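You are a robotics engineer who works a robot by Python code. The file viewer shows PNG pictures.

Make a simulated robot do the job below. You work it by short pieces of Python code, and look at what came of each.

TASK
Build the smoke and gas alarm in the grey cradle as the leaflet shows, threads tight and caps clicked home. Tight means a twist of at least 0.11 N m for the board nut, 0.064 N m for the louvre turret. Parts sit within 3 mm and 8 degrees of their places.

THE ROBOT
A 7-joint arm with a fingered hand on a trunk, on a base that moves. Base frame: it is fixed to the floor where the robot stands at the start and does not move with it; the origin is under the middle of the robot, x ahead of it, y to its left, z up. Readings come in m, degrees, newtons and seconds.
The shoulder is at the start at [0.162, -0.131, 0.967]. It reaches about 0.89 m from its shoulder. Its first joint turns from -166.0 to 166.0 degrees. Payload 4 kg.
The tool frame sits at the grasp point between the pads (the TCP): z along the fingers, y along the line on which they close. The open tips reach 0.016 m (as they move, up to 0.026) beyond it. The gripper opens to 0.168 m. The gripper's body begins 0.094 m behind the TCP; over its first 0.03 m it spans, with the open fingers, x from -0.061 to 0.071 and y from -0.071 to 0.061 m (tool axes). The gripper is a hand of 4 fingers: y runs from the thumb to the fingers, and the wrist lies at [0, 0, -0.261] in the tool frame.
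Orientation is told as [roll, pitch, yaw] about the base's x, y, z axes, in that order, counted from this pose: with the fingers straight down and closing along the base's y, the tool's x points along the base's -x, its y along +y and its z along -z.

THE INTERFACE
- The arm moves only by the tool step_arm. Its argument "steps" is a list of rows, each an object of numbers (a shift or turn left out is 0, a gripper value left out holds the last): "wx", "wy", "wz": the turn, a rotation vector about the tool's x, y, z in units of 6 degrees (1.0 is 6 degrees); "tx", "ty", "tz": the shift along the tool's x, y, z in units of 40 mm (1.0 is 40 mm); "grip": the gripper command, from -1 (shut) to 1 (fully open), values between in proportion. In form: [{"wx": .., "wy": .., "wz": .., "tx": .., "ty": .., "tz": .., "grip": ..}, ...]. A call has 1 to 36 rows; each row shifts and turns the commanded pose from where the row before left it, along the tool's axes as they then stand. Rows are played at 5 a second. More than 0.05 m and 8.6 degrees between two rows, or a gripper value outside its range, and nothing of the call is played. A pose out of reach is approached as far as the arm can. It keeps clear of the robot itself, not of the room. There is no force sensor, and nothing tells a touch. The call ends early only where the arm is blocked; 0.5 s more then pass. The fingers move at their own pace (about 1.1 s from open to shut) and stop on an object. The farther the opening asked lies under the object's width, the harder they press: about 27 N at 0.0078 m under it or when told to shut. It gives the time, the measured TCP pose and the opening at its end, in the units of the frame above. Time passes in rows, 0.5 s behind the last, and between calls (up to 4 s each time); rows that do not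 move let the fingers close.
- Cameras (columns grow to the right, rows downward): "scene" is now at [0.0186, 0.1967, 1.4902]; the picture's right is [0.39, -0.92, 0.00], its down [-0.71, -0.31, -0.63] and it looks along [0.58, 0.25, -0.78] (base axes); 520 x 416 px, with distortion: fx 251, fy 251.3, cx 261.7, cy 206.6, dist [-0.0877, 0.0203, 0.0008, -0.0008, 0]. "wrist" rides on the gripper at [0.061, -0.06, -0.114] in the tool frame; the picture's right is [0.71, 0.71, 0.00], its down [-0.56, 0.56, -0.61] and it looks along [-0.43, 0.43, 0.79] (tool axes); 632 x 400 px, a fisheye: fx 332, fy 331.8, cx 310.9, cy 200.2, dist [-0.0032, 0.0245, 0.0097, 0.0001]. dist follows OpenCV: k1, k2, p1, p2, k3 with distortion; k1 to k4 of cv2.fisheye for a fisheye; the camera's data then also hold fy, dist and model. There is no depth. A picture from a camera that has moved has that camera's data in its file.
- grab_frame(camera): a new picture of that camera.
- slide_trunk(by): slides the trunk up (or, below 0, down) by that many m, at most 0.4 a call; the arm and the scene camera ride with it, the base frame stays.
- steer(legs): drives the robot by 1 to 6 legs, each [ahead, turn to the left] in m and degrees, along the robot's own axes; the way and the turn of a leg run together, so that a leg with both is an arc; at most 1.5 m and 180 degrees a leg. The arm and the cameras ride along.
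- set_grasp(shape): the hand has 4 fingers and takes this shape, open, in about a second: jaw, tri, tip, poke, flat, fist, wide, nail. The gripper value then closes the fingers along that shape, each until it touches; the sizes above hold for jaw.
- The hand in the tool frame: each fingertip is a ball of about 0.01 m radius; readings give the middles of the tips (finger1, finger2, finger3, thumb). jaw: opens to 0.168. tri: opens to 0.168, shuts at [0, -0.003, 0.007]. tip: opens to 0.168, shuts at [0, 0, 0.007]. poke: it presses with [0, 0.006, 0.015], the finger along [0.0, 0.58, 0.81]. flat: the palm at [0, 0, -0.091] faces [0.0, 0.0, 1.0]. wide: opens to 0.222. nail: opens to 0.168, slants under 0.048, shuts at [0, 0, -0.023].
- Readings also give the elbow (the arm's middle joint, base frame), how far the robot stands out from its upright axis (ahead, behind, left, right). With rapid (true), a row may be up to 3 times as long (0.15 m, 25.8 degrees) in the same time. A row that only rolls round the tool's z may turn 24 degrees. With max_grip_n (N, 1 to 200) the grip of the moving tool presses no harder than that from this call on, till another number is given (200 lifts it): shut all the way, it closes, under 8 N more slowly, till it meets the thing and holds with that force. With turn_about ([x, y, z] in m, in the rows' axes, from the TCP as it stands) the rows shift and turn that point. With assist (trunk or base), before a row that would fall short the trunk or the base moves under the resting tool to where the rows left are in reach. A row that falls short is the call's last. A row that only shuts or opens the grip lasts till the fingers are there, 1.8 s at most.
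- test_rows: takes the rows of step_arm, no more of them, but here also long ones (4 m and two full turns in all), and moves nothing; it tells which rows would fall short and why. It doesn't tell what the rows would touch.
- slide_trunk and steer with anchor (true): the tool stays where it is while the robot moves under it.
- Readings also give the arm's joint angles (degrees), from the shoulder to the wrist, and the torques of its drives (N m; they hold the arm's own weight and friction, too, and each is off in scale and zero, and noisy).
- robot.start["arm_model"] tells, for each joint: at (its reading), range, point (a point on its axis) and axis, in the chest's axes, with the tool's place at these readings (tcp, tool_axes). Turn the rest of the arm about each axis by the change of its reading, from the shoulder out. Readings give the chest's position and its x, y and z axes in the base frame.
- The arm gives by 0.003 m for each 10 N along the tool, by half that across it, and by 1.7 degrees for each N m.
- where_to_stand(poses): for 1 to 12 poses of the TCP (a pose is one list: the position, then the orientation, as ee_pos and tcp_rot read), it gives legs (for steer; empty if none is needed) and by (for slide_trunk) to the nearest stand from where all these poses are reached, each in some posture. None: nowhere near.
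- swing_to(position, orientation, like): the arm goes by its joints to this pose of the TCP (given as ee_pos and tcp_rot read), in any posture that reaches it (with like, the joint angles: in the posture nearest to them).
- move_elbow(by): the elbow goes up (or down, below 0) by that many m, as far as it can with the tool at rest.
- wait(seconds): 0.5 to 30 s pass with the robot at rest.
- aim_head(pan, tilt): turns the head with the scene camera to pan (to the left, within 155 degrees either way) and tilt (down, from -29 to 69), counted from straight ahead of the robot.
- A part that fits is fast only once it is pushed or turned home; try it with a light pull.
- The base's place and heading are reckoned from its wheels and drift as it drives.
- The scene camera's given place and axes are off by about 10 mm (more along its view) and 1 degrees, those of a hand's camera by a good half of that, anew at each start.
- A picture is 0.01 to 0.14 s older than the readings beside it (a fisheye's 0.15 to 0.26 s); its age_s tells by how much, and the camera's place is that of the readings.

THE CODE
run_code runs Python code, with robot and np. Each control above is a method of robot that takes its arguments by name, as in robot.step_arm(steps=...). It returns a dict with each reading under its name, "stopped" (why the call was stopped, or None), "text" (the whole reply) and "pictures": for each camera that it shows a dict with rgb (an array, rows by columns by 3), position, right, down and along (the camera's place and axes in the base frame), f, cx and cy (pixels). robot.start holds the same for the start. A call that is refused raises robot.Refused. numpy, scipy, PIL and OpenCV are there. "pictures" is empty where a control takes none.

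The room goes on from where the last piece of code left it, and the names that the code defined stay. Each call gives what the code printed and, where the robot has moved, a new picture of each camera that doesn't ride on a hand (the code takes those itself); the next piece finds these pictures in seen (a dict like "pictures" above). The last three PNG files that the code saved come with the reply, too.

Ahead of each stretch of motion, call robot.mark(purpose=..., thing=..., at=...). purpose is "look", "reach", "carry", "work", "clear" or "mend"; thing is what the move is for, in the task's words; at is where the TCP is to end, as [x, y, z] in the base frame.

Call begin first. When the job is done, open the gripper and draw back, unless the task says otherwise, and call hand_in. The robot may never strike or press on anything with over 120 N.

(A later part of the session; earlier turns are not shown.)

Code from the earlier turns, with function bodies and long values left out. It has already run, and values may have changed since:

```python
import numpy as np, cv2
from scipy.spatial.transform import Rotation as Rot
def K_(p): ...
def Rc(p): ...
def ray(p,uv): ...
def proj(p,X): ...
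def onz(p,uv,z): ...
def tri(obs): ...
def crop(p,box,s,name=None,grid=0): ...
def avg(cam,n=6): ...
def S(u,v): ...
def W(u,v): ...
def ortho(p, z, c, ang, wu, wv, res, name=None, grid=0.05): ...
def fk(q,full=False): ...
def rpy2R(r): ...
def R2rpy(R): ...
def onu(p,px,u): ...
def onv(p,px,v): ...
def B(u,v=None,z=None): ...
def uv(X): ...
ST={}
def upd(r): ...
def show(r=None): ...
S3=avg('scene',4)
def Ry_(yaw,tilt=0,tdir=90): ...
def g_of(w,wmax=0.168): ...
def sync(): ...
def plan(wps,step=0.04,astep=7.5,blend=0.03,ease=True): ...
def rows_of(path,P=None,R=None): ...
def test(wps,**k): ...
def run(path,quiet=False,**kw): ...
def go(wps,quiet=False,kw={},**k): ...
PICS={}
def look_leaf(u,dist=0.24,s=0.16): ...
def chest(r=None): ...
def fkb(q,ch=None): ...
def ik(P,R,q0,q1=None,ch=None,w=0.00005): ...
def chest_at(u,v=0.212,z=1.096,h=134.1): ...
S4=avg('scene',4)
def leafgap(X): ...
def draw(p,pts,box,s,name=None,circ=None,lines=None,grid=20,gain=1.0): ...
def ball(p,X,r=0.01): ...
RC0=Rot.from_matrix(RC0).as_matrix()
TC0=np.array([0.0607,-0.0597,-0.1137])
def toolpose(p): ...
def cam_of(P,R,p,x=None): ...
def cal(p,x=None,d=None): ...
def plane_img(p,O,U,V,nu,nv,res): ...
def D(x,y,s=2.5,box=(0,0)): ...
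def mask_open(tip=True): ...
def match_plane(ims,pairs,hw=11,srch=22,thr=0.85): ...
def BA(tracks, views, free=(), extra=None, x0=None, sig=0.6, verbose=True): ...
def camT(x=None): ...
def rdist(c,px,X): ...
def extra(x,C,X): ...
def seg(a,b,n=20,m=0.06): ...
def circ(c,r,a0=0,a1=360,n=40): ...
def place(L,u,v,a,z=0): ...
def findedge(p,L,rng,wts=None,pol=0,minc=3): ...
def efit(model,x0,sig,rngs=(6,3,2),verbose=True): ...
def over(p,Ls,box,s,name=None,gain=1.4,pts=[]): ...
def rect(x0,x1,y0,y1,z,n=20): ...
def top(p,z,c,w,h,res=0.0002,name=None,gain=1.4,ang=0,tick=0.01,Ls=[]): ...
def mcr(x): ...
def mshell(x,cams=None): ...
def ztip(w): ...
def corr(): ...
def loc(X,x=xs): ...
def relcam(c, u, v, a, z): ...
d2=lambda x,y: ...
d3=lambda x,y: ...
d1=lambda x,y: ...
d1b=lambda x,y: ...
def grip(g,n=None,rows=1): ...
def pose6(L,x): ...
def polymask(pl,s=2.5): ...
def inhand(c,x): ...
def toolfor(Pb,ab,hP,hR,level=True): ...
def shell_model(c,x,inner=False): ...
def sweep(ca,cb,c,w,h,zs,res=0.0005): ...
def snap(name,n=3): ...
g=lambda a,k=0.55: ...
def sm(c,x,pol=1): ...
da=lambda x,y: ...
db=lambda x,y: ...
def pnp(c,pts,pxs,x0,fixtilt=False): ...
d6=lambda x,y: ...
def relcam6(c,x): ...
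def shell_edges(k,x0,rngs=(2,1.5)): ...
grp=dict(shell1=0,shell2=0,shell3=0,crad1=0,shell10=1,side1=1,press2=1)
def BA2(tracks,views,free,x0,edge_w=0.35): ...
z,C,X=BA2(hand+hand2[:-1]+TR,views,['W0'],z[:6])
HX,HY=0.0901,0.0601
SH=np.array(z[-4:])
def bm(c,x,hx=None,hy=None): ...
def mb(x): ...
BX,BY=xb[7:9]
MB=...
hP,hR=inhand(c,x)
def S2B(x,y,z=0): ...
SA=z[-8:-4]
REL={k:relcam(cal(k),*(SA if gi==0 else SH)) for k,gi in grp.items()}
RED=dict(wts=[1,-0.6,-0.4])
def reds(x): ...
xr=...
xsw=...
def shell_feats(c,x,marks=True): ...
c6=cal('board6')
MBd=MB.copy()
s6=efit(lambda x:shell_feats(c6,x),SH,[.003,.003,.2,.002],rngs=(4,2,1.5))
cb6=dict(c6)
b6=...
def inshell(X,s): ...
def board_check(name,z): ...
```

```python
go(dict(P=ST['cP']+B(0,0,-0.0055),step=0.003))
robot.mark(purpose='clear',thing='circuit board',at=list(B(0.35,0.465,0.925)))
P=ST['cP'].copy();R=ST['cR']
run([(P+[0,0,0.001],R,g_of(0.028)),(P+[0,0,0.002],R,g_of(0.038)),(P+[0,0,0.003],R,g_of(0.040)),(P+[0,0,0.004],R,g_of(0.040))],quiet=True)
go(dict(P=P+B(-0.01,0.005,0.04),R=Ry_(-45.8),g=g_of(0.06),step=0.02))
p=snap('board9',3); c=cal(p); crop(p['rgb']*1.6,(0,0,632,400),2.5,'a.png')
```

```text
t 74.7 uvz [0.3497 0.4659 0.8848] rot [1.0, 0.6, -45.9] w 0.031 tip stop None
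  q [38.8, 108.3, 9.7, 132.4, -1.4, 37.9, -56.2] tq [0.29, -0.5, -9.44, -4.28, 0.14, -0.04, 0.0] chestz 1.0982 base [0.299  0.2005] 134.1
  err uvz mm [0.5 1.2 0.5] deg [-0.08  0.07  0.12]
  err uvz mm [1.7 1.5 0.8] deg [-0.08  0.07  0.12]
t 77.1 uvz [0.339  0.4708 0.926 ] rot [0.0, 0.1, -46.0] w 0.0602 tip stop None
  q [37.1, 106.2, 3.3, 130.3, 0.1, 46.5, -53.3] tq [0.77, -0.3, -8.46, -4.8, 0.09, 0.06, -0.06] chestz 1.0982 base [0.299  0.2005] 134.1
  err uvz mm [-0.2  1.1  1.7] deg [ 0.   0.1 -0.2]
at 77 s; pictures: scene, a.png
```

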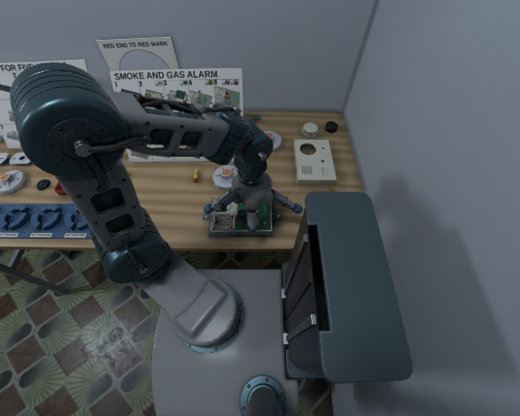

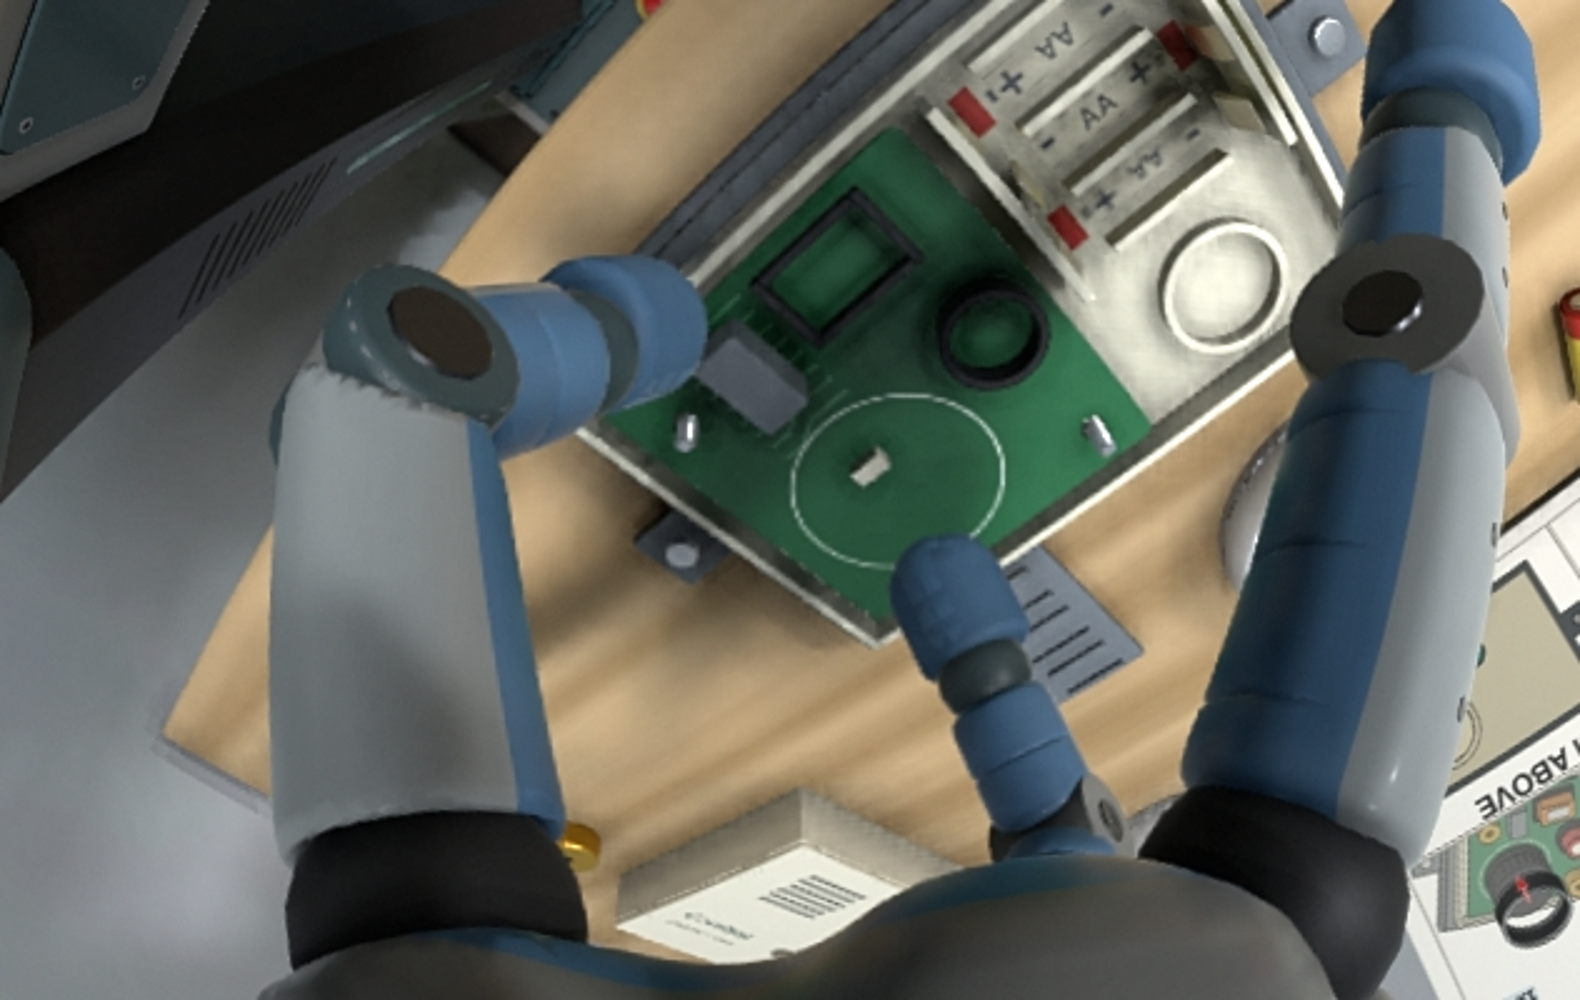

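```python
def fingermask(p,extra=[]):
    return polymask(extra)
MT=polymask([[(260,1000),(265,400),(360,255),(640,245),(720,320),(700,390),(510,470),(580,1000)],[(885,530),(1000,530),(1140,860),(980,860),(885,620)],[(1350,0),(1560,0),(1530,450),(1450,1000),(1140,1000),(1200,700),(1285,320)]])
c=cal('board9'); c['mask']=MT
s=efit(lambda x:shell_feats(c,x),SH,[.003,.003,.3,.002],rngs=(4,2,1.5))
def board_feats(c,b):
    return [(c,pose6(L,b),dict(wts=[-1,1,0])) for L in rect(-BX,BX,-BY,BY,0,30)]
b=efit(lambda x:board_feats(c,x),[*place([0.0331,0,0],*s)[:2],s[2],s[3]-0.003,0,0],[.003,.003,1,.002,1,1],rngs=(3,2,1.5))
print(inshell(pose6([(0,0,0),(-0.0358,0.040,0),(0.0358,-0.0343,0)],b),s))
r9=relcam(c,*s); top(r9,-0.003,(0.035,0),0.13,0.13,0.00011,'a.png',gain=1.8)
```

```text
fit [ 0.3032  0.4991 -0.8415  0.8736] n 184 med 0.21 inl 0.97
fit [ 0.3364  0.4981 -0.6761  0.8721 -0.6087 -0.7791] n 91 med 0.11 inl 1.0
[[ 0.0332 -0.0005 -0.0015]
 [-0.0027  0.0394 -0.0024]
 [ 0.0691 -0.0347 -0.0006]]
at 77 s; pictures: a.png
```

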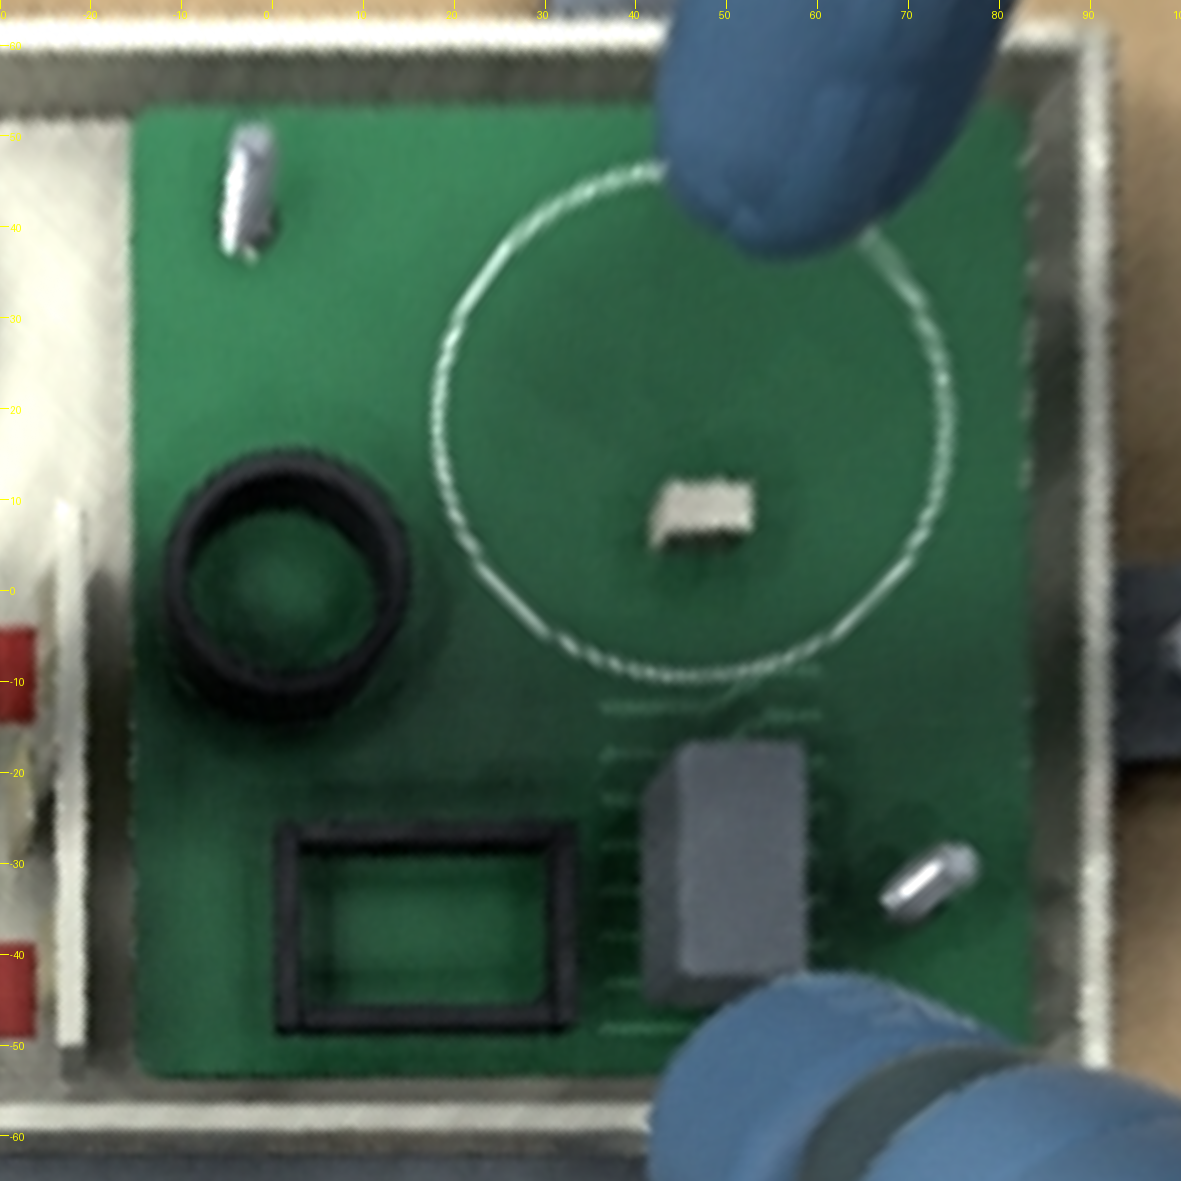

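```python
robot.mark(purpose='work',thing='circuit board',at=list(B(S2B(0.028,0.003,0.015))))
cP=B(S2B(0.028,0.003,0))*[1,1,0]+corr()*[1,1,0]
go([dict(P=cP+[0,0,0.903],g=g_of(0.03),step=0.02),dict(P=cP+[0,0,0.892],step=0.008),dict(P=cP+[0,0,0.883],step=0.003)])
print(ST['r']['fingertips'])
p=snap('board10',3); c=cal(p); crop(p['rgb']*1.6,(0,0,632,400),2.5,'a.png')
```

```text
t 79.4 uvz [0.3316 0.5022 0.8868] rot [-0.1, 0.0, -45.9] w 0.0298 tip stop None
  q [37.1, 100.5, 11.8, 129.1, 0.1, 39.2, -47.6] tq [0.53, 0.12, -7.53, -2.8, 0.24, -0.1, 0.02] chestz 1.0983 base [0.299  0.2005] 134.1
  err uvz mm [-0.   2.1  3.8] deg [-0.1  0.  -0.1]
[[0.1239, -0.0008, -0.0134], [0.0, 0.0219, 0.0065], [-0.1236, 0.0004, -0.0133], [0.0001, -0.0216, 0.0067]]
at 79 s; pictures: scene, a.png
```

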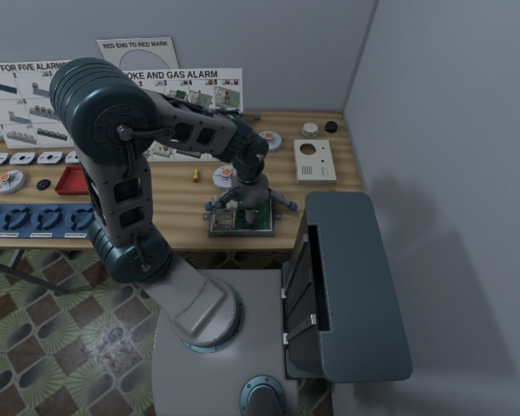

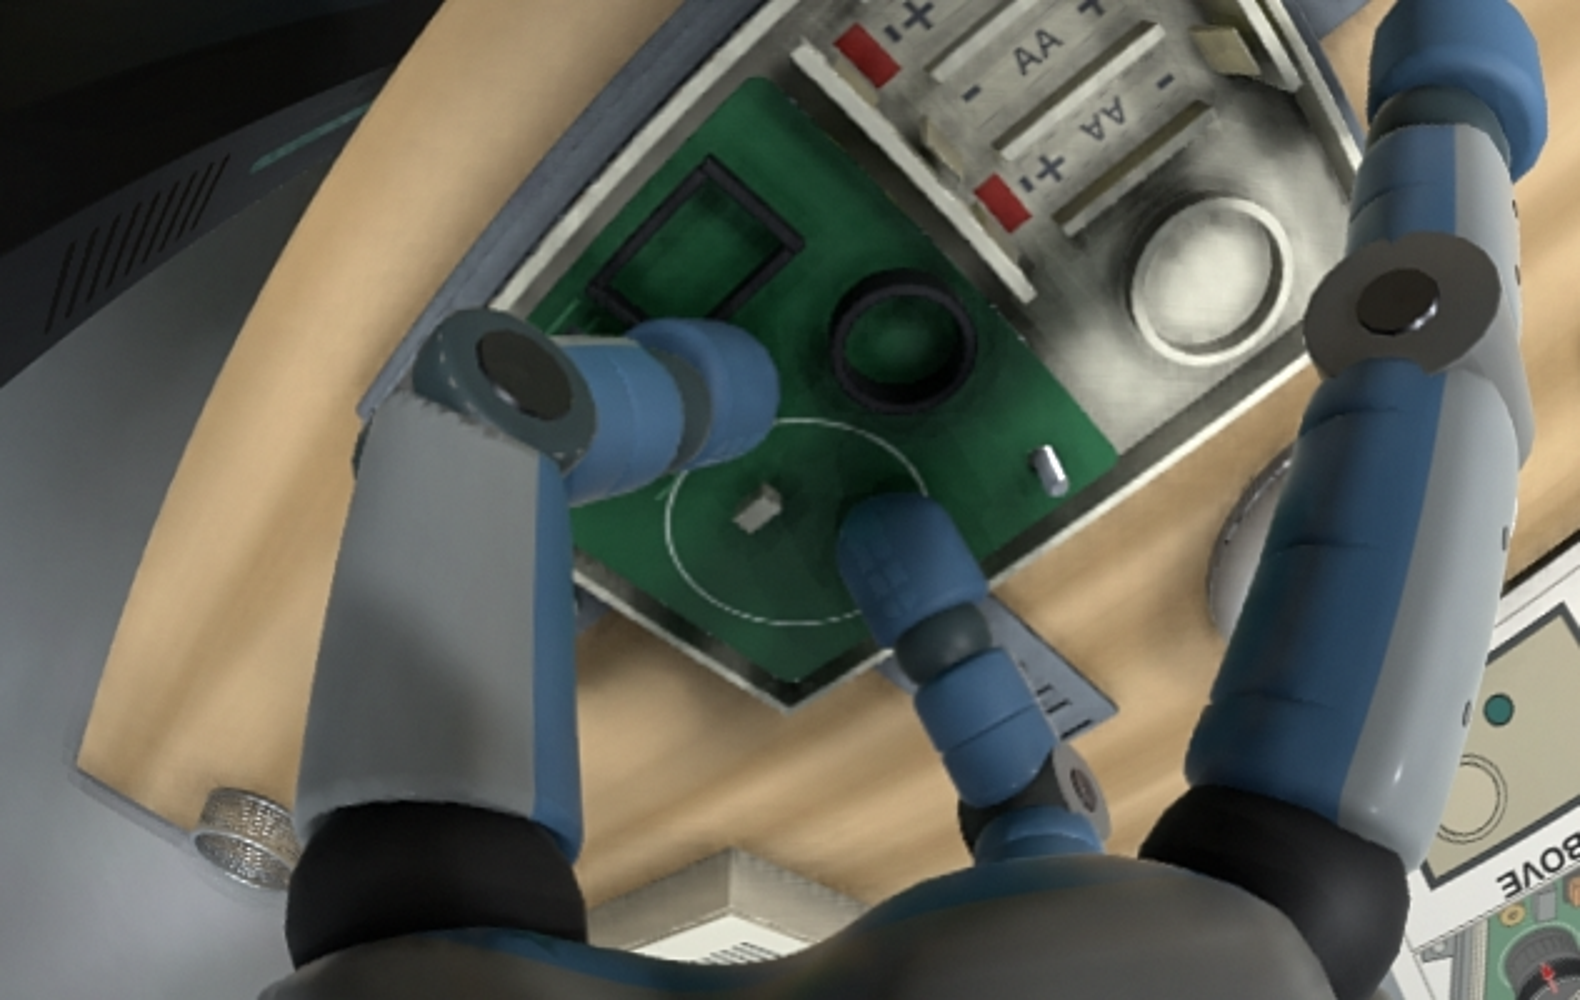

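```python
print(uv(onz(S4,[(194.7,179.7),(226,171.5)],0.857)), uv(onz(S4,(226,171.5),0.889)))
S7=avg('scene',3); crop(S7,(60,120,200,230),8,'a.png',grid=10)
print(uv(onz(S3,[(237,172.5),(310.5,180.3),(234.7,204.5),(232.5,188.5)],0.857)))
```

```text
[[0.139  0.6455 0.857 ]
 [0.244  0.6793 0.857 ]] [0.2495 0.6524 0.889 ]
[[-0.1028  0.6815  0.857 ]
 [ 0.1479  0.6435  0.857 ]
 [-0.1054  0.5504  0.857 ]
 [-0.1152  0.6133  0.857 ]]
at 79 s; pictures: a.png
```

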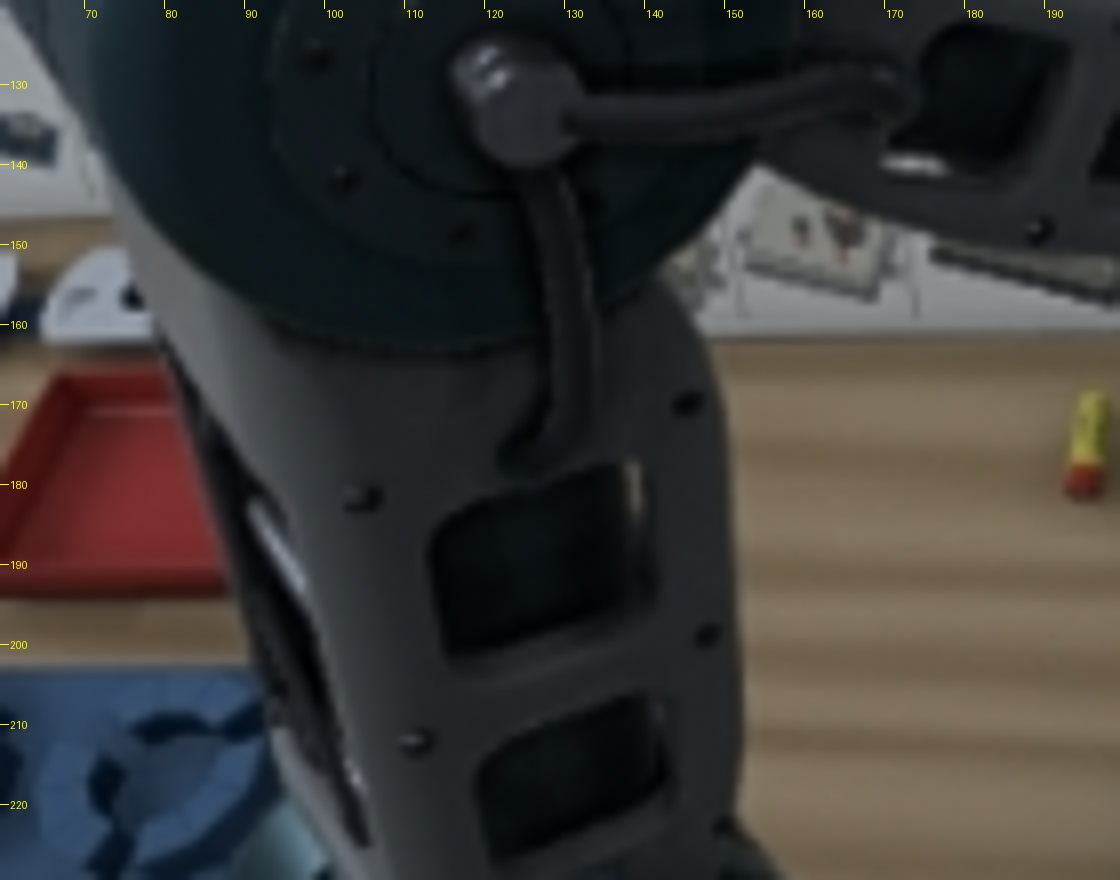

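```python
robot.mark(purpose='reach',thing='board nut',at=list(B(-0.109,0.676,0.869)))
P=ST['cP'].copy()
go([dict(P=[P[0],P[1],0.925],step=0.025),dict(P=B(0.26,0.50,0.94))],quiet=True)
r=upd(robot.set_grasp(shape='jaw')); ST['g']=1.0
wps=[dict(P=B(0.05,0.56,0.945),R=Ry_(-20),g=g_of(0.08)),dict(P=B(-0.09,0.655,0.935),R=Ry_(0),g=g_of(0.055)),dict(P=B(-0.109,0.672,0.905),step=0.02)]
test(wps); go(wps)
print(ST['r']['fingertips'])
p=snap('nut1a',3); c=cal(p); crop(p['rgb']*1.6,(0,0,632,400),2.5,'a.png')
```

```text
err uvz mm [-0.8 -1.3  0.8] deg [-0.2  0.  -0.2]
14 rows: every row is in reach
fingertips at the last pose, as now bent (base frame): [[0.304, 0.552, 0.9], [0.399, 0.644, 0.899], [0.494, 0.552, 0.9], [0.399, 0.459, 0.899]]
t 85.2 uvz [-0.1094  0.6741  0.905 ] rot [-0.1, 0.1, 0.0] w 0.0544 jaw stop None
  q [21.7, 41.7, 37.5, 83.6, -0.1, 59.0, -19.2] tq [-0.29, 0.14, -16.69, -5.05, -0.04, -0.04, 0.01] chestz 1.0982 base [0.299  0.2005] 134.1
  err uvz mm [-0.4  2.1  0. ] deg [-0.14  0.    0.  ]
[[0.0371, 0.0001, 0.0073], [-0.0007, 0.0374, 0.0069], [-0.0368, 0.0, 0.007], [0.0002, -0.0365, 0.007]]
at 85 s; pictures: scene, a.png
```

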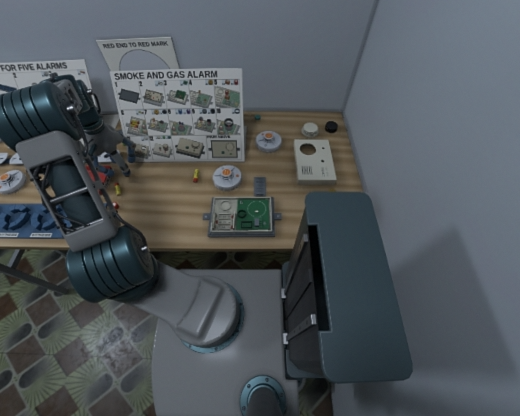

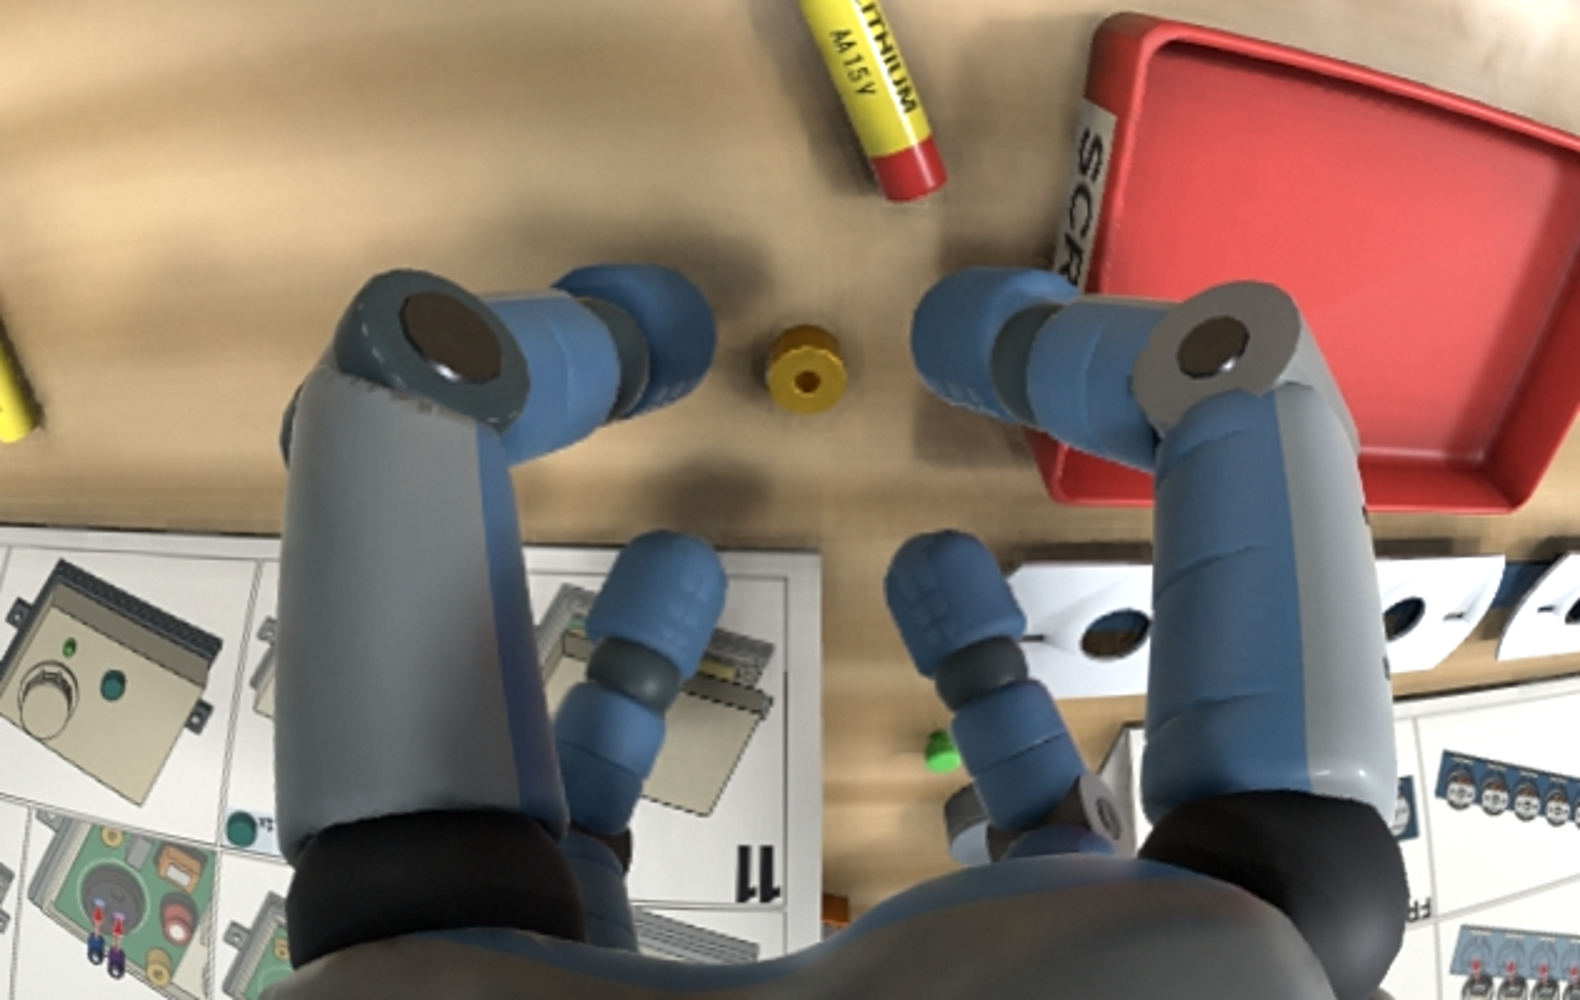

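```python
ZT=0.8497
def arcs(c,u,v,z,r,near,half=80,n=24):
    o=uv(c['position']);a=np.degrees(np.arctan2(o[1]-v,o[0]-u))+(0 if near else 180)
    return circ((u,v,z),r,a-half,a+half,n)
def cyl(c,u,v,z0,r,h,o={},inner=True,r0=None):
    L=[(c,arcs(c,u,v,z0+h,r,False,95),o),(c,arcs(c,u,v,z0,r0 or r,True,75),o)]
    if inner: L.append((c,arcs(c,u,v,z0+h,r,True,65),{}))
    return L
GOLD=dict(wts=[0.5,0.4,-1.2])
X=uv(onz(c,D(806,378),ZT+0.012)); print(X)
xn=efit(lambda x:cyl(c,x[0],x[1],ZT,x[2],x[3],GOLD),[X[0],X[1],0.009,0.012],[.004,.004,.002,.004],rngs=(3,2,1.5))
over(c,[L for _,L,_ in cyl(c,xn[0],xn[1],ZT,*xn[2:])],(295,120,350,175),16,'a.png')
```

```text
[-0.1099  0.6753  0.8617]
fit [-0.1104  0.6769  0.0087  0.0107] n 71 med 0.14 inl 0.97
at 85 s; pictures: a.png
```

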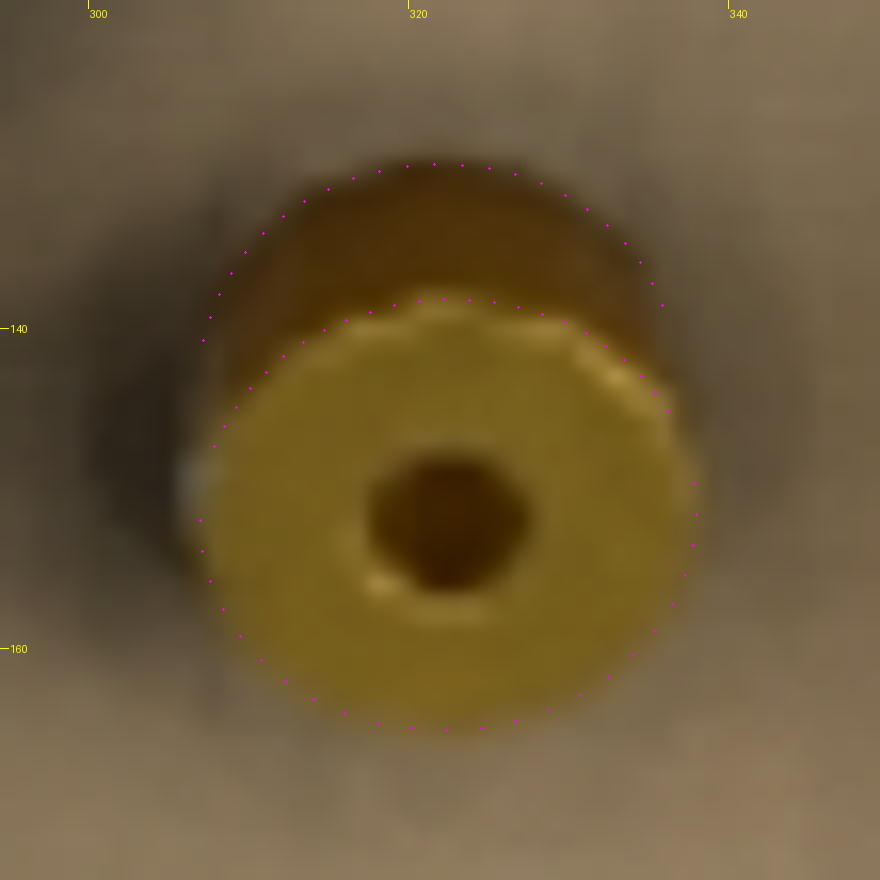

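```python
cP=B(xn[0],xn[1],0)+corr()*[1,1,0]
go([dict(P=cP+[0,0,0.876],g=g_of(0.034),step=0.015),dict(P=cP+[0,0,0.8675],step=0.005)])
print(ST['r']['fingertips'])
p=snap('nut1b',2); c=cal(p)
x=efit(lambda x:cyl(c,x[0],x[1],ZT,x[2],x[3],GOLD),xn,[.004,.004,.001,.002],rngs=(4,2,1.5)); print('tool',uv(c['tP']))
over(c,[L for _,L,_ in cyl(c,x[0],x[1],ZT,*x[2:])],(220,100,430,290),6,'a.png')
```

```text
t 86.6 uvz [-0.1096  0.6743  0.8676] rot [0.0, 0.1, 0.0] w 0.0338 jaw stop None
  q [21.8, 41.8, 41.7, 84.6, -0.1, 53.7, -19.3] tq [0.5, -0.55, -16.42, -5.11, 0.06, -0.01, -0.04] chestz 1.0982 base [0.299  0.2005] 134.1
  err uvz mm [ 0.4 -0.5  0.1] deg [-0.07  0.07  0.  ]
[[0.026, 0.0001, 0.0067], [-0.0002, 0.0255, 0.0063], [-0.0262, 0.0011, 0.0067], [-0.0004, -0.0279, 0.007]]
fit [-0.109   0.6732  0.0086  0.0107] n 70 med 0.18 inl 0.99
tool [-0.1095  0.6747  0.8678]
at 87 s; pictures: scene, a.png
```

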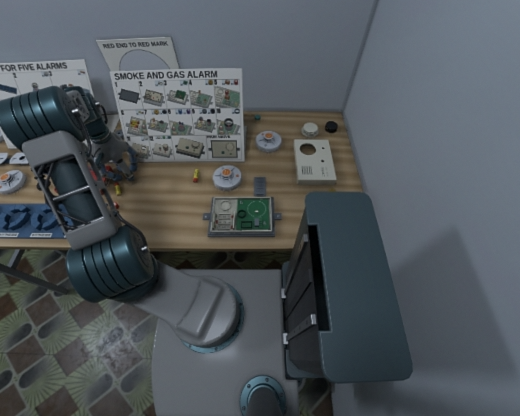

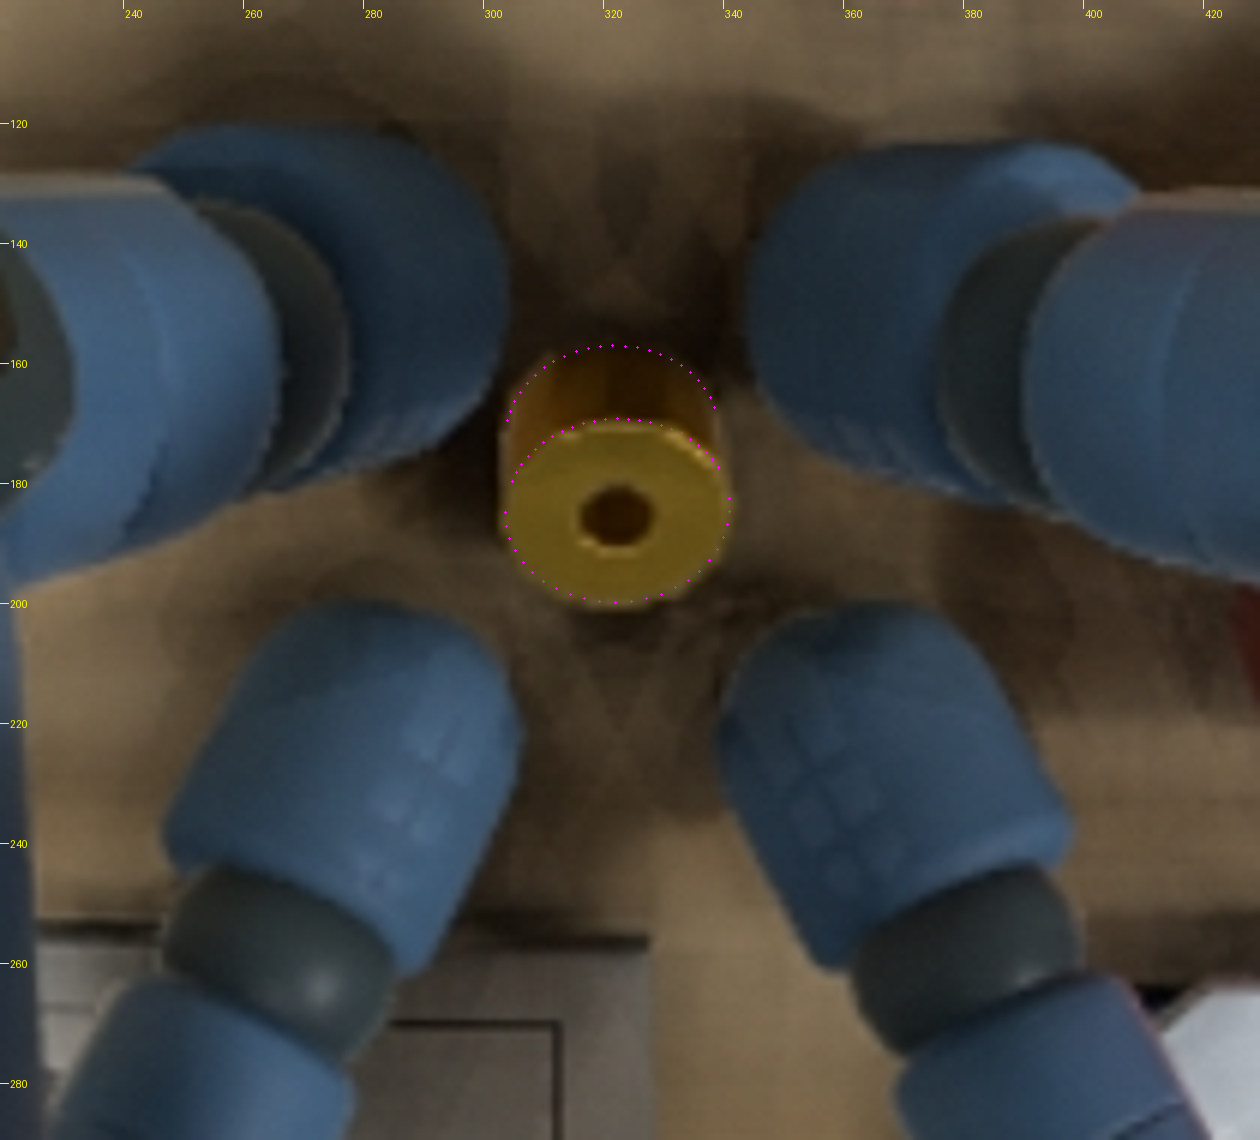

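```python
OFF=B(-0.0001,0.0007,0.0005)
def corr(): return -OFF
def toolpose(p):
    Rp=Rc(p); Rp=Rot.from_matrix(Rp).as_matrix()@RC0.T; Pp=p['position']-Rp@TC0
    R=Rot.from_matrix([Rp,p['R']]).mean().as_matrix(); P=(Pp+p['P'])/2
    if 'cP' in p and np.linalg.norm(p['cP']+OFF-P)<0.003 and not p.get('contact'):
        P=0.45*P+0.55*(p['cP']+OFF); R=Rot.from_matrix([R,p['cR']]).mean().as_matrix()
    return P,R
_snap=snap
def snap(name,n=3,contact=False):
    p=_snap(name,n);p['cP']=ST['cP'].copy();p['cR']=ST['cR'].copy();p['contact']=contact;return p
P=ST['cP']+B(0.0005,-0.0012,0);R=ST['cR']
run([(P+[0,0,-0.0008],R,g_of(0.028)),(P+[0,0,-0.0014],R,g_of(0.02)),(P+[0,0,-0.002],R,g_of(0.010)),(P+[0,0,-0.002],R,-1),(P+[0,0,-0.002],R,-1)],max_grip_n=12)
print(ST['r']['fingertips'])
robot.mark(purpose='carry',thing='board nut',at=list(B(S2B(-0.003,0.04,0.02))))
go(dict(P=ST['cP']+[0,0,0.025],step=0.008))
print(ST['r']['fingertips'])
p=snap('nut1c',3); c=cal(p); crop(p['rgb']*2,(220,100,430,290),6,'a.png',grid=10)
```

```text
t 88.4 uvz [-0.11    0.6751  0.8662] rot [0.0, 0.1, 0.0] w 0.0248 jaw stop None
  q [21.6, 41.9, 41.8, 84.9, -0.1, 53.4, -19.2] tq [0.43, 0.16, -15.76, -4.6, 0.09, 0.16, 0.01] chestz 1.0982 base [0.299  0.2005] 134.1
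  err uvz mm [-0.5  1.5  0.7] deg [-0.07  0.07  0.  ]
[[0.0156, -0.0004, 0.004], [-0.0005, 0.0139, 0.0028], [-0.0151, -0.0004, 0.0042], [-0.0003, -0.0173, 0.0039]]
t 89.9 uvz [-0.11    0.6729  0.8903] rot [0.0, 0.1, 0.0] w 0.0248 jaw stop None
  q [21.8, 41.5, 39.0, 84.3, -0.2, 56.7, -19.1] tq [0.66, -0.61, -16.0, -5.43, 0.09, 0.14, 0.01] chestz 1.0982 base [0.299  0.2005] 134.1
  err uvz mm [-0.5 -0.7 -0.2] deg [-0.07  0.07  0.  ]
[[0.0156, -0.0004, 0.004], [-0.0005, 0.0139, 0.0028], [-0.0151, -0.0004, 0.0042], [-0.0003, -0.0173, 0.0039]]
at 90 s; pictures: scene, a.png
```

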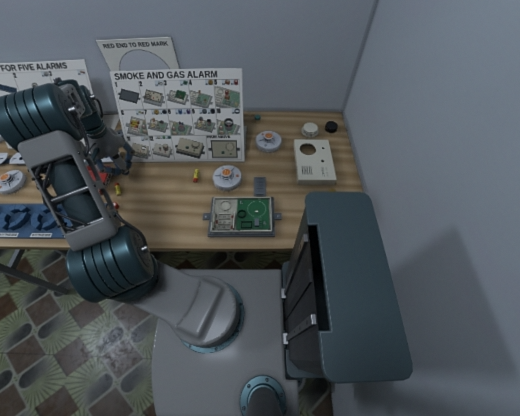

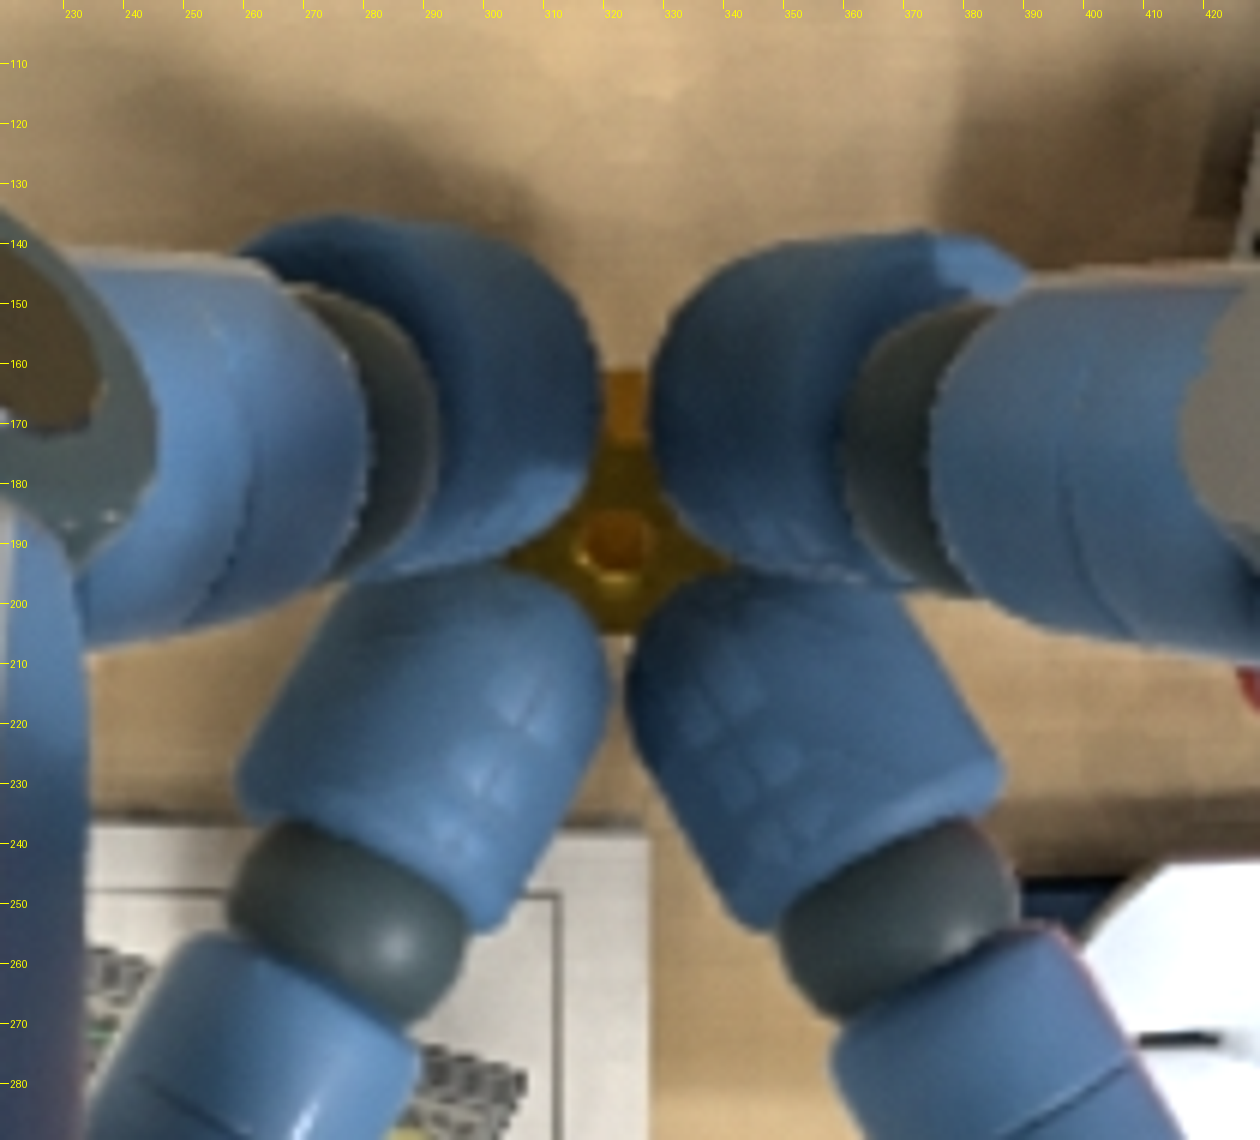

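```python
def toolz(px,z):
    c=camT();d=ray(c,px);return c['position']+d*(z-c['position'][2])/d[2]
nh=toolz((322,189.8),0.0056); print(nh)
R1=Ry_(62); Pt=B(S2B(-0.0032,0.0397,0.0085+0.005))-R1@(nh+[0,0,0.0107])+corr(); print(uv(Pt))
wps=[dict(P=B(-0.09,0.65,0.925),step=0.025),dict(P=B(0.2,0.55,0.935),R=Ry_(50)),dict(P=Pt+[0,0,0.015],R=R1,step=0.03),dict(P=Pt,step=0.01)]
test(wps); go(wps)
p=snap('nut1d',3); c=cal(p); crop(p['rgb']*1.7,(0,0,632,400),2.5,'a.png'); crop(p['rgb']*2,(270,110,380,215),9,'b.png',grid=10)
```

```text
[-0.0004 -0.0007  0.0056]
[0.3003 0.5371 0.9017]
17 rows: every row is in reach
fingertips at the last pose, as now bent (base frame): [[0.585, 0.153, 0.898], [0.58, 0.174, 0.899], [0.6, 0.181, 0.898], [0.608, 0.159, 0.898]]
t 93.7 uvz [0.3002 0.537  0.9022] rot [0.0, 0.0, 61.9] w 0.0247 jaw stop None
  q [44.7, 83.8, 5.8, 132.6, -0.1, 41.7, -146.2] tq [-0.24, -0.21, -9.22, -4.09, 0.15, -0.09, 0.06] chestz 1.0968 base [0.299  0.2005] 134.1
  err uvz mm [-0.1 -0.   0.5] deg [ 0.   0.  -0.1]
at 94 s; pictures: scene, a.png, b.png
```

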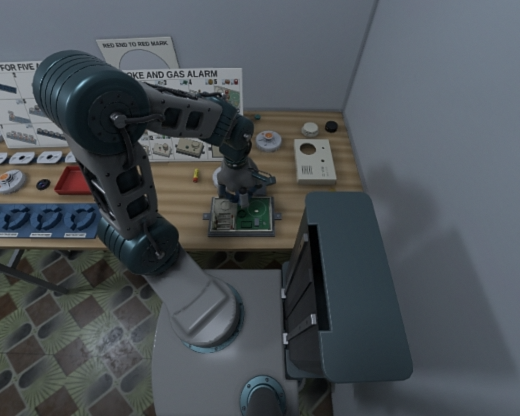

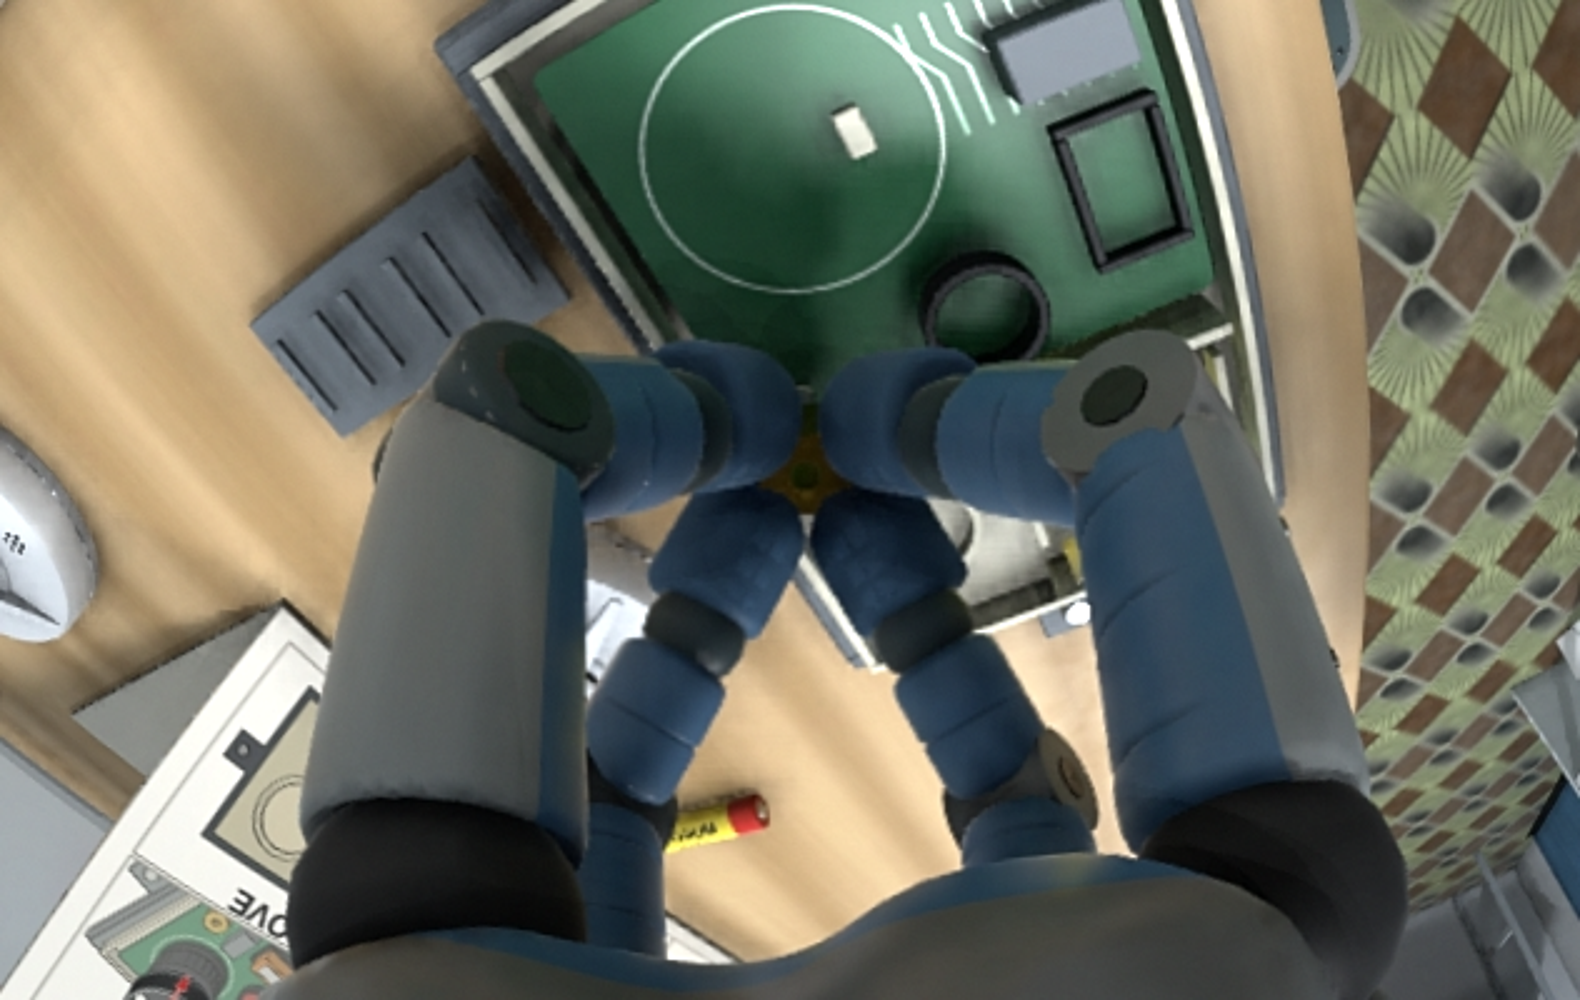

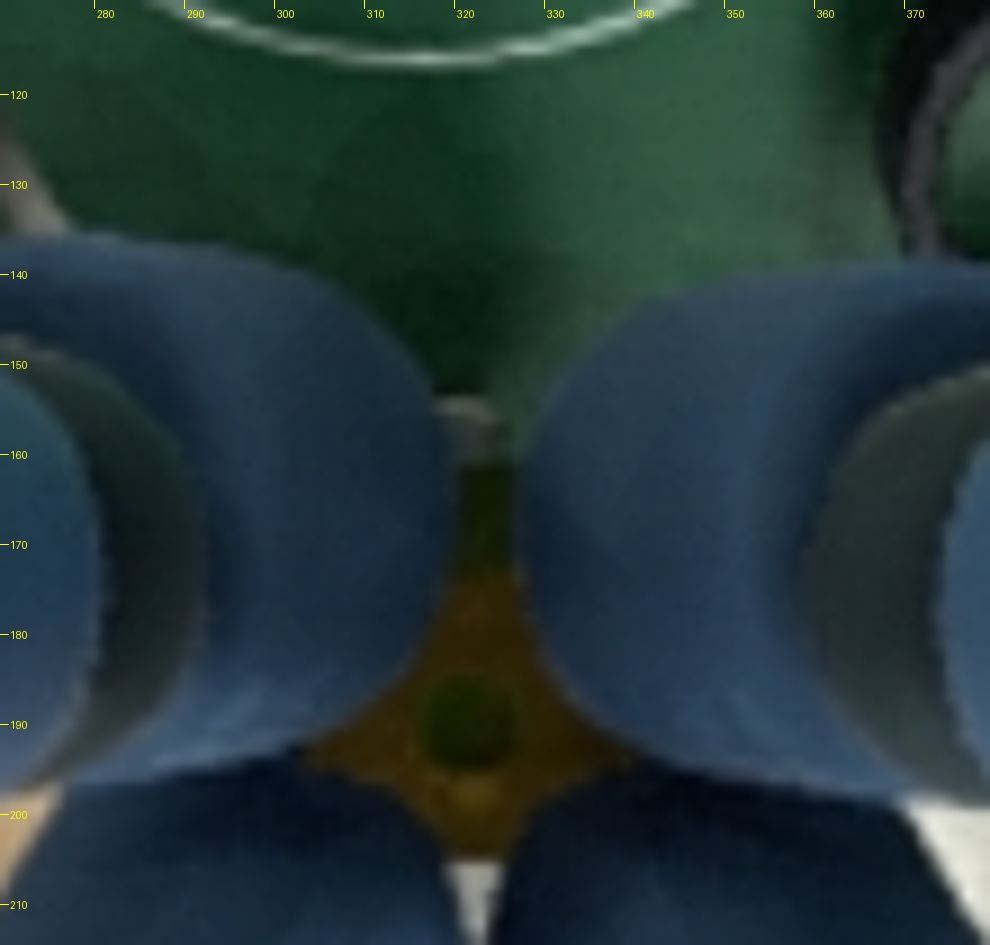

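```python
def onx(px,x):
    c=camT();d=ray(c,px);return c['position']+d*(x-c['position'][0])/d[0]
K=[]
for px,tip in [((142,120),(0.0932,0.007)),((131,118),(0.0669,0.0063)),((181,134),(0.037,0.007)),((209,149),(0.0217,0.0066)),((226,157),(0.0152,0.0065)),((129,117),(0.027,-0.023))]:
    X=onx(px,0.012);K.append((-X[1],X[2]));print(X,np.hypot(-X[1]-tip[0],X[2]-tip[1]))
K=np.array(K)
```

```text
[ 0.012  -0.0755 -0.0511] 0.06074870780422233
[ 0.012  -0.0777 -0.0531] 0.06037709242319439
[ 0.012  -0.0659 -0.0459] 0.060259623045396074
[ 0.012  -0.0577 -0.0435] 0.0617306857330384
[ 0.012  -0.0526 -0.0416] 0.06091017846831164
[ 0.012  -0.0782 -0.0533] 0.05950782694581457
at 94 s; pictures: none, as the robot has not moved
```

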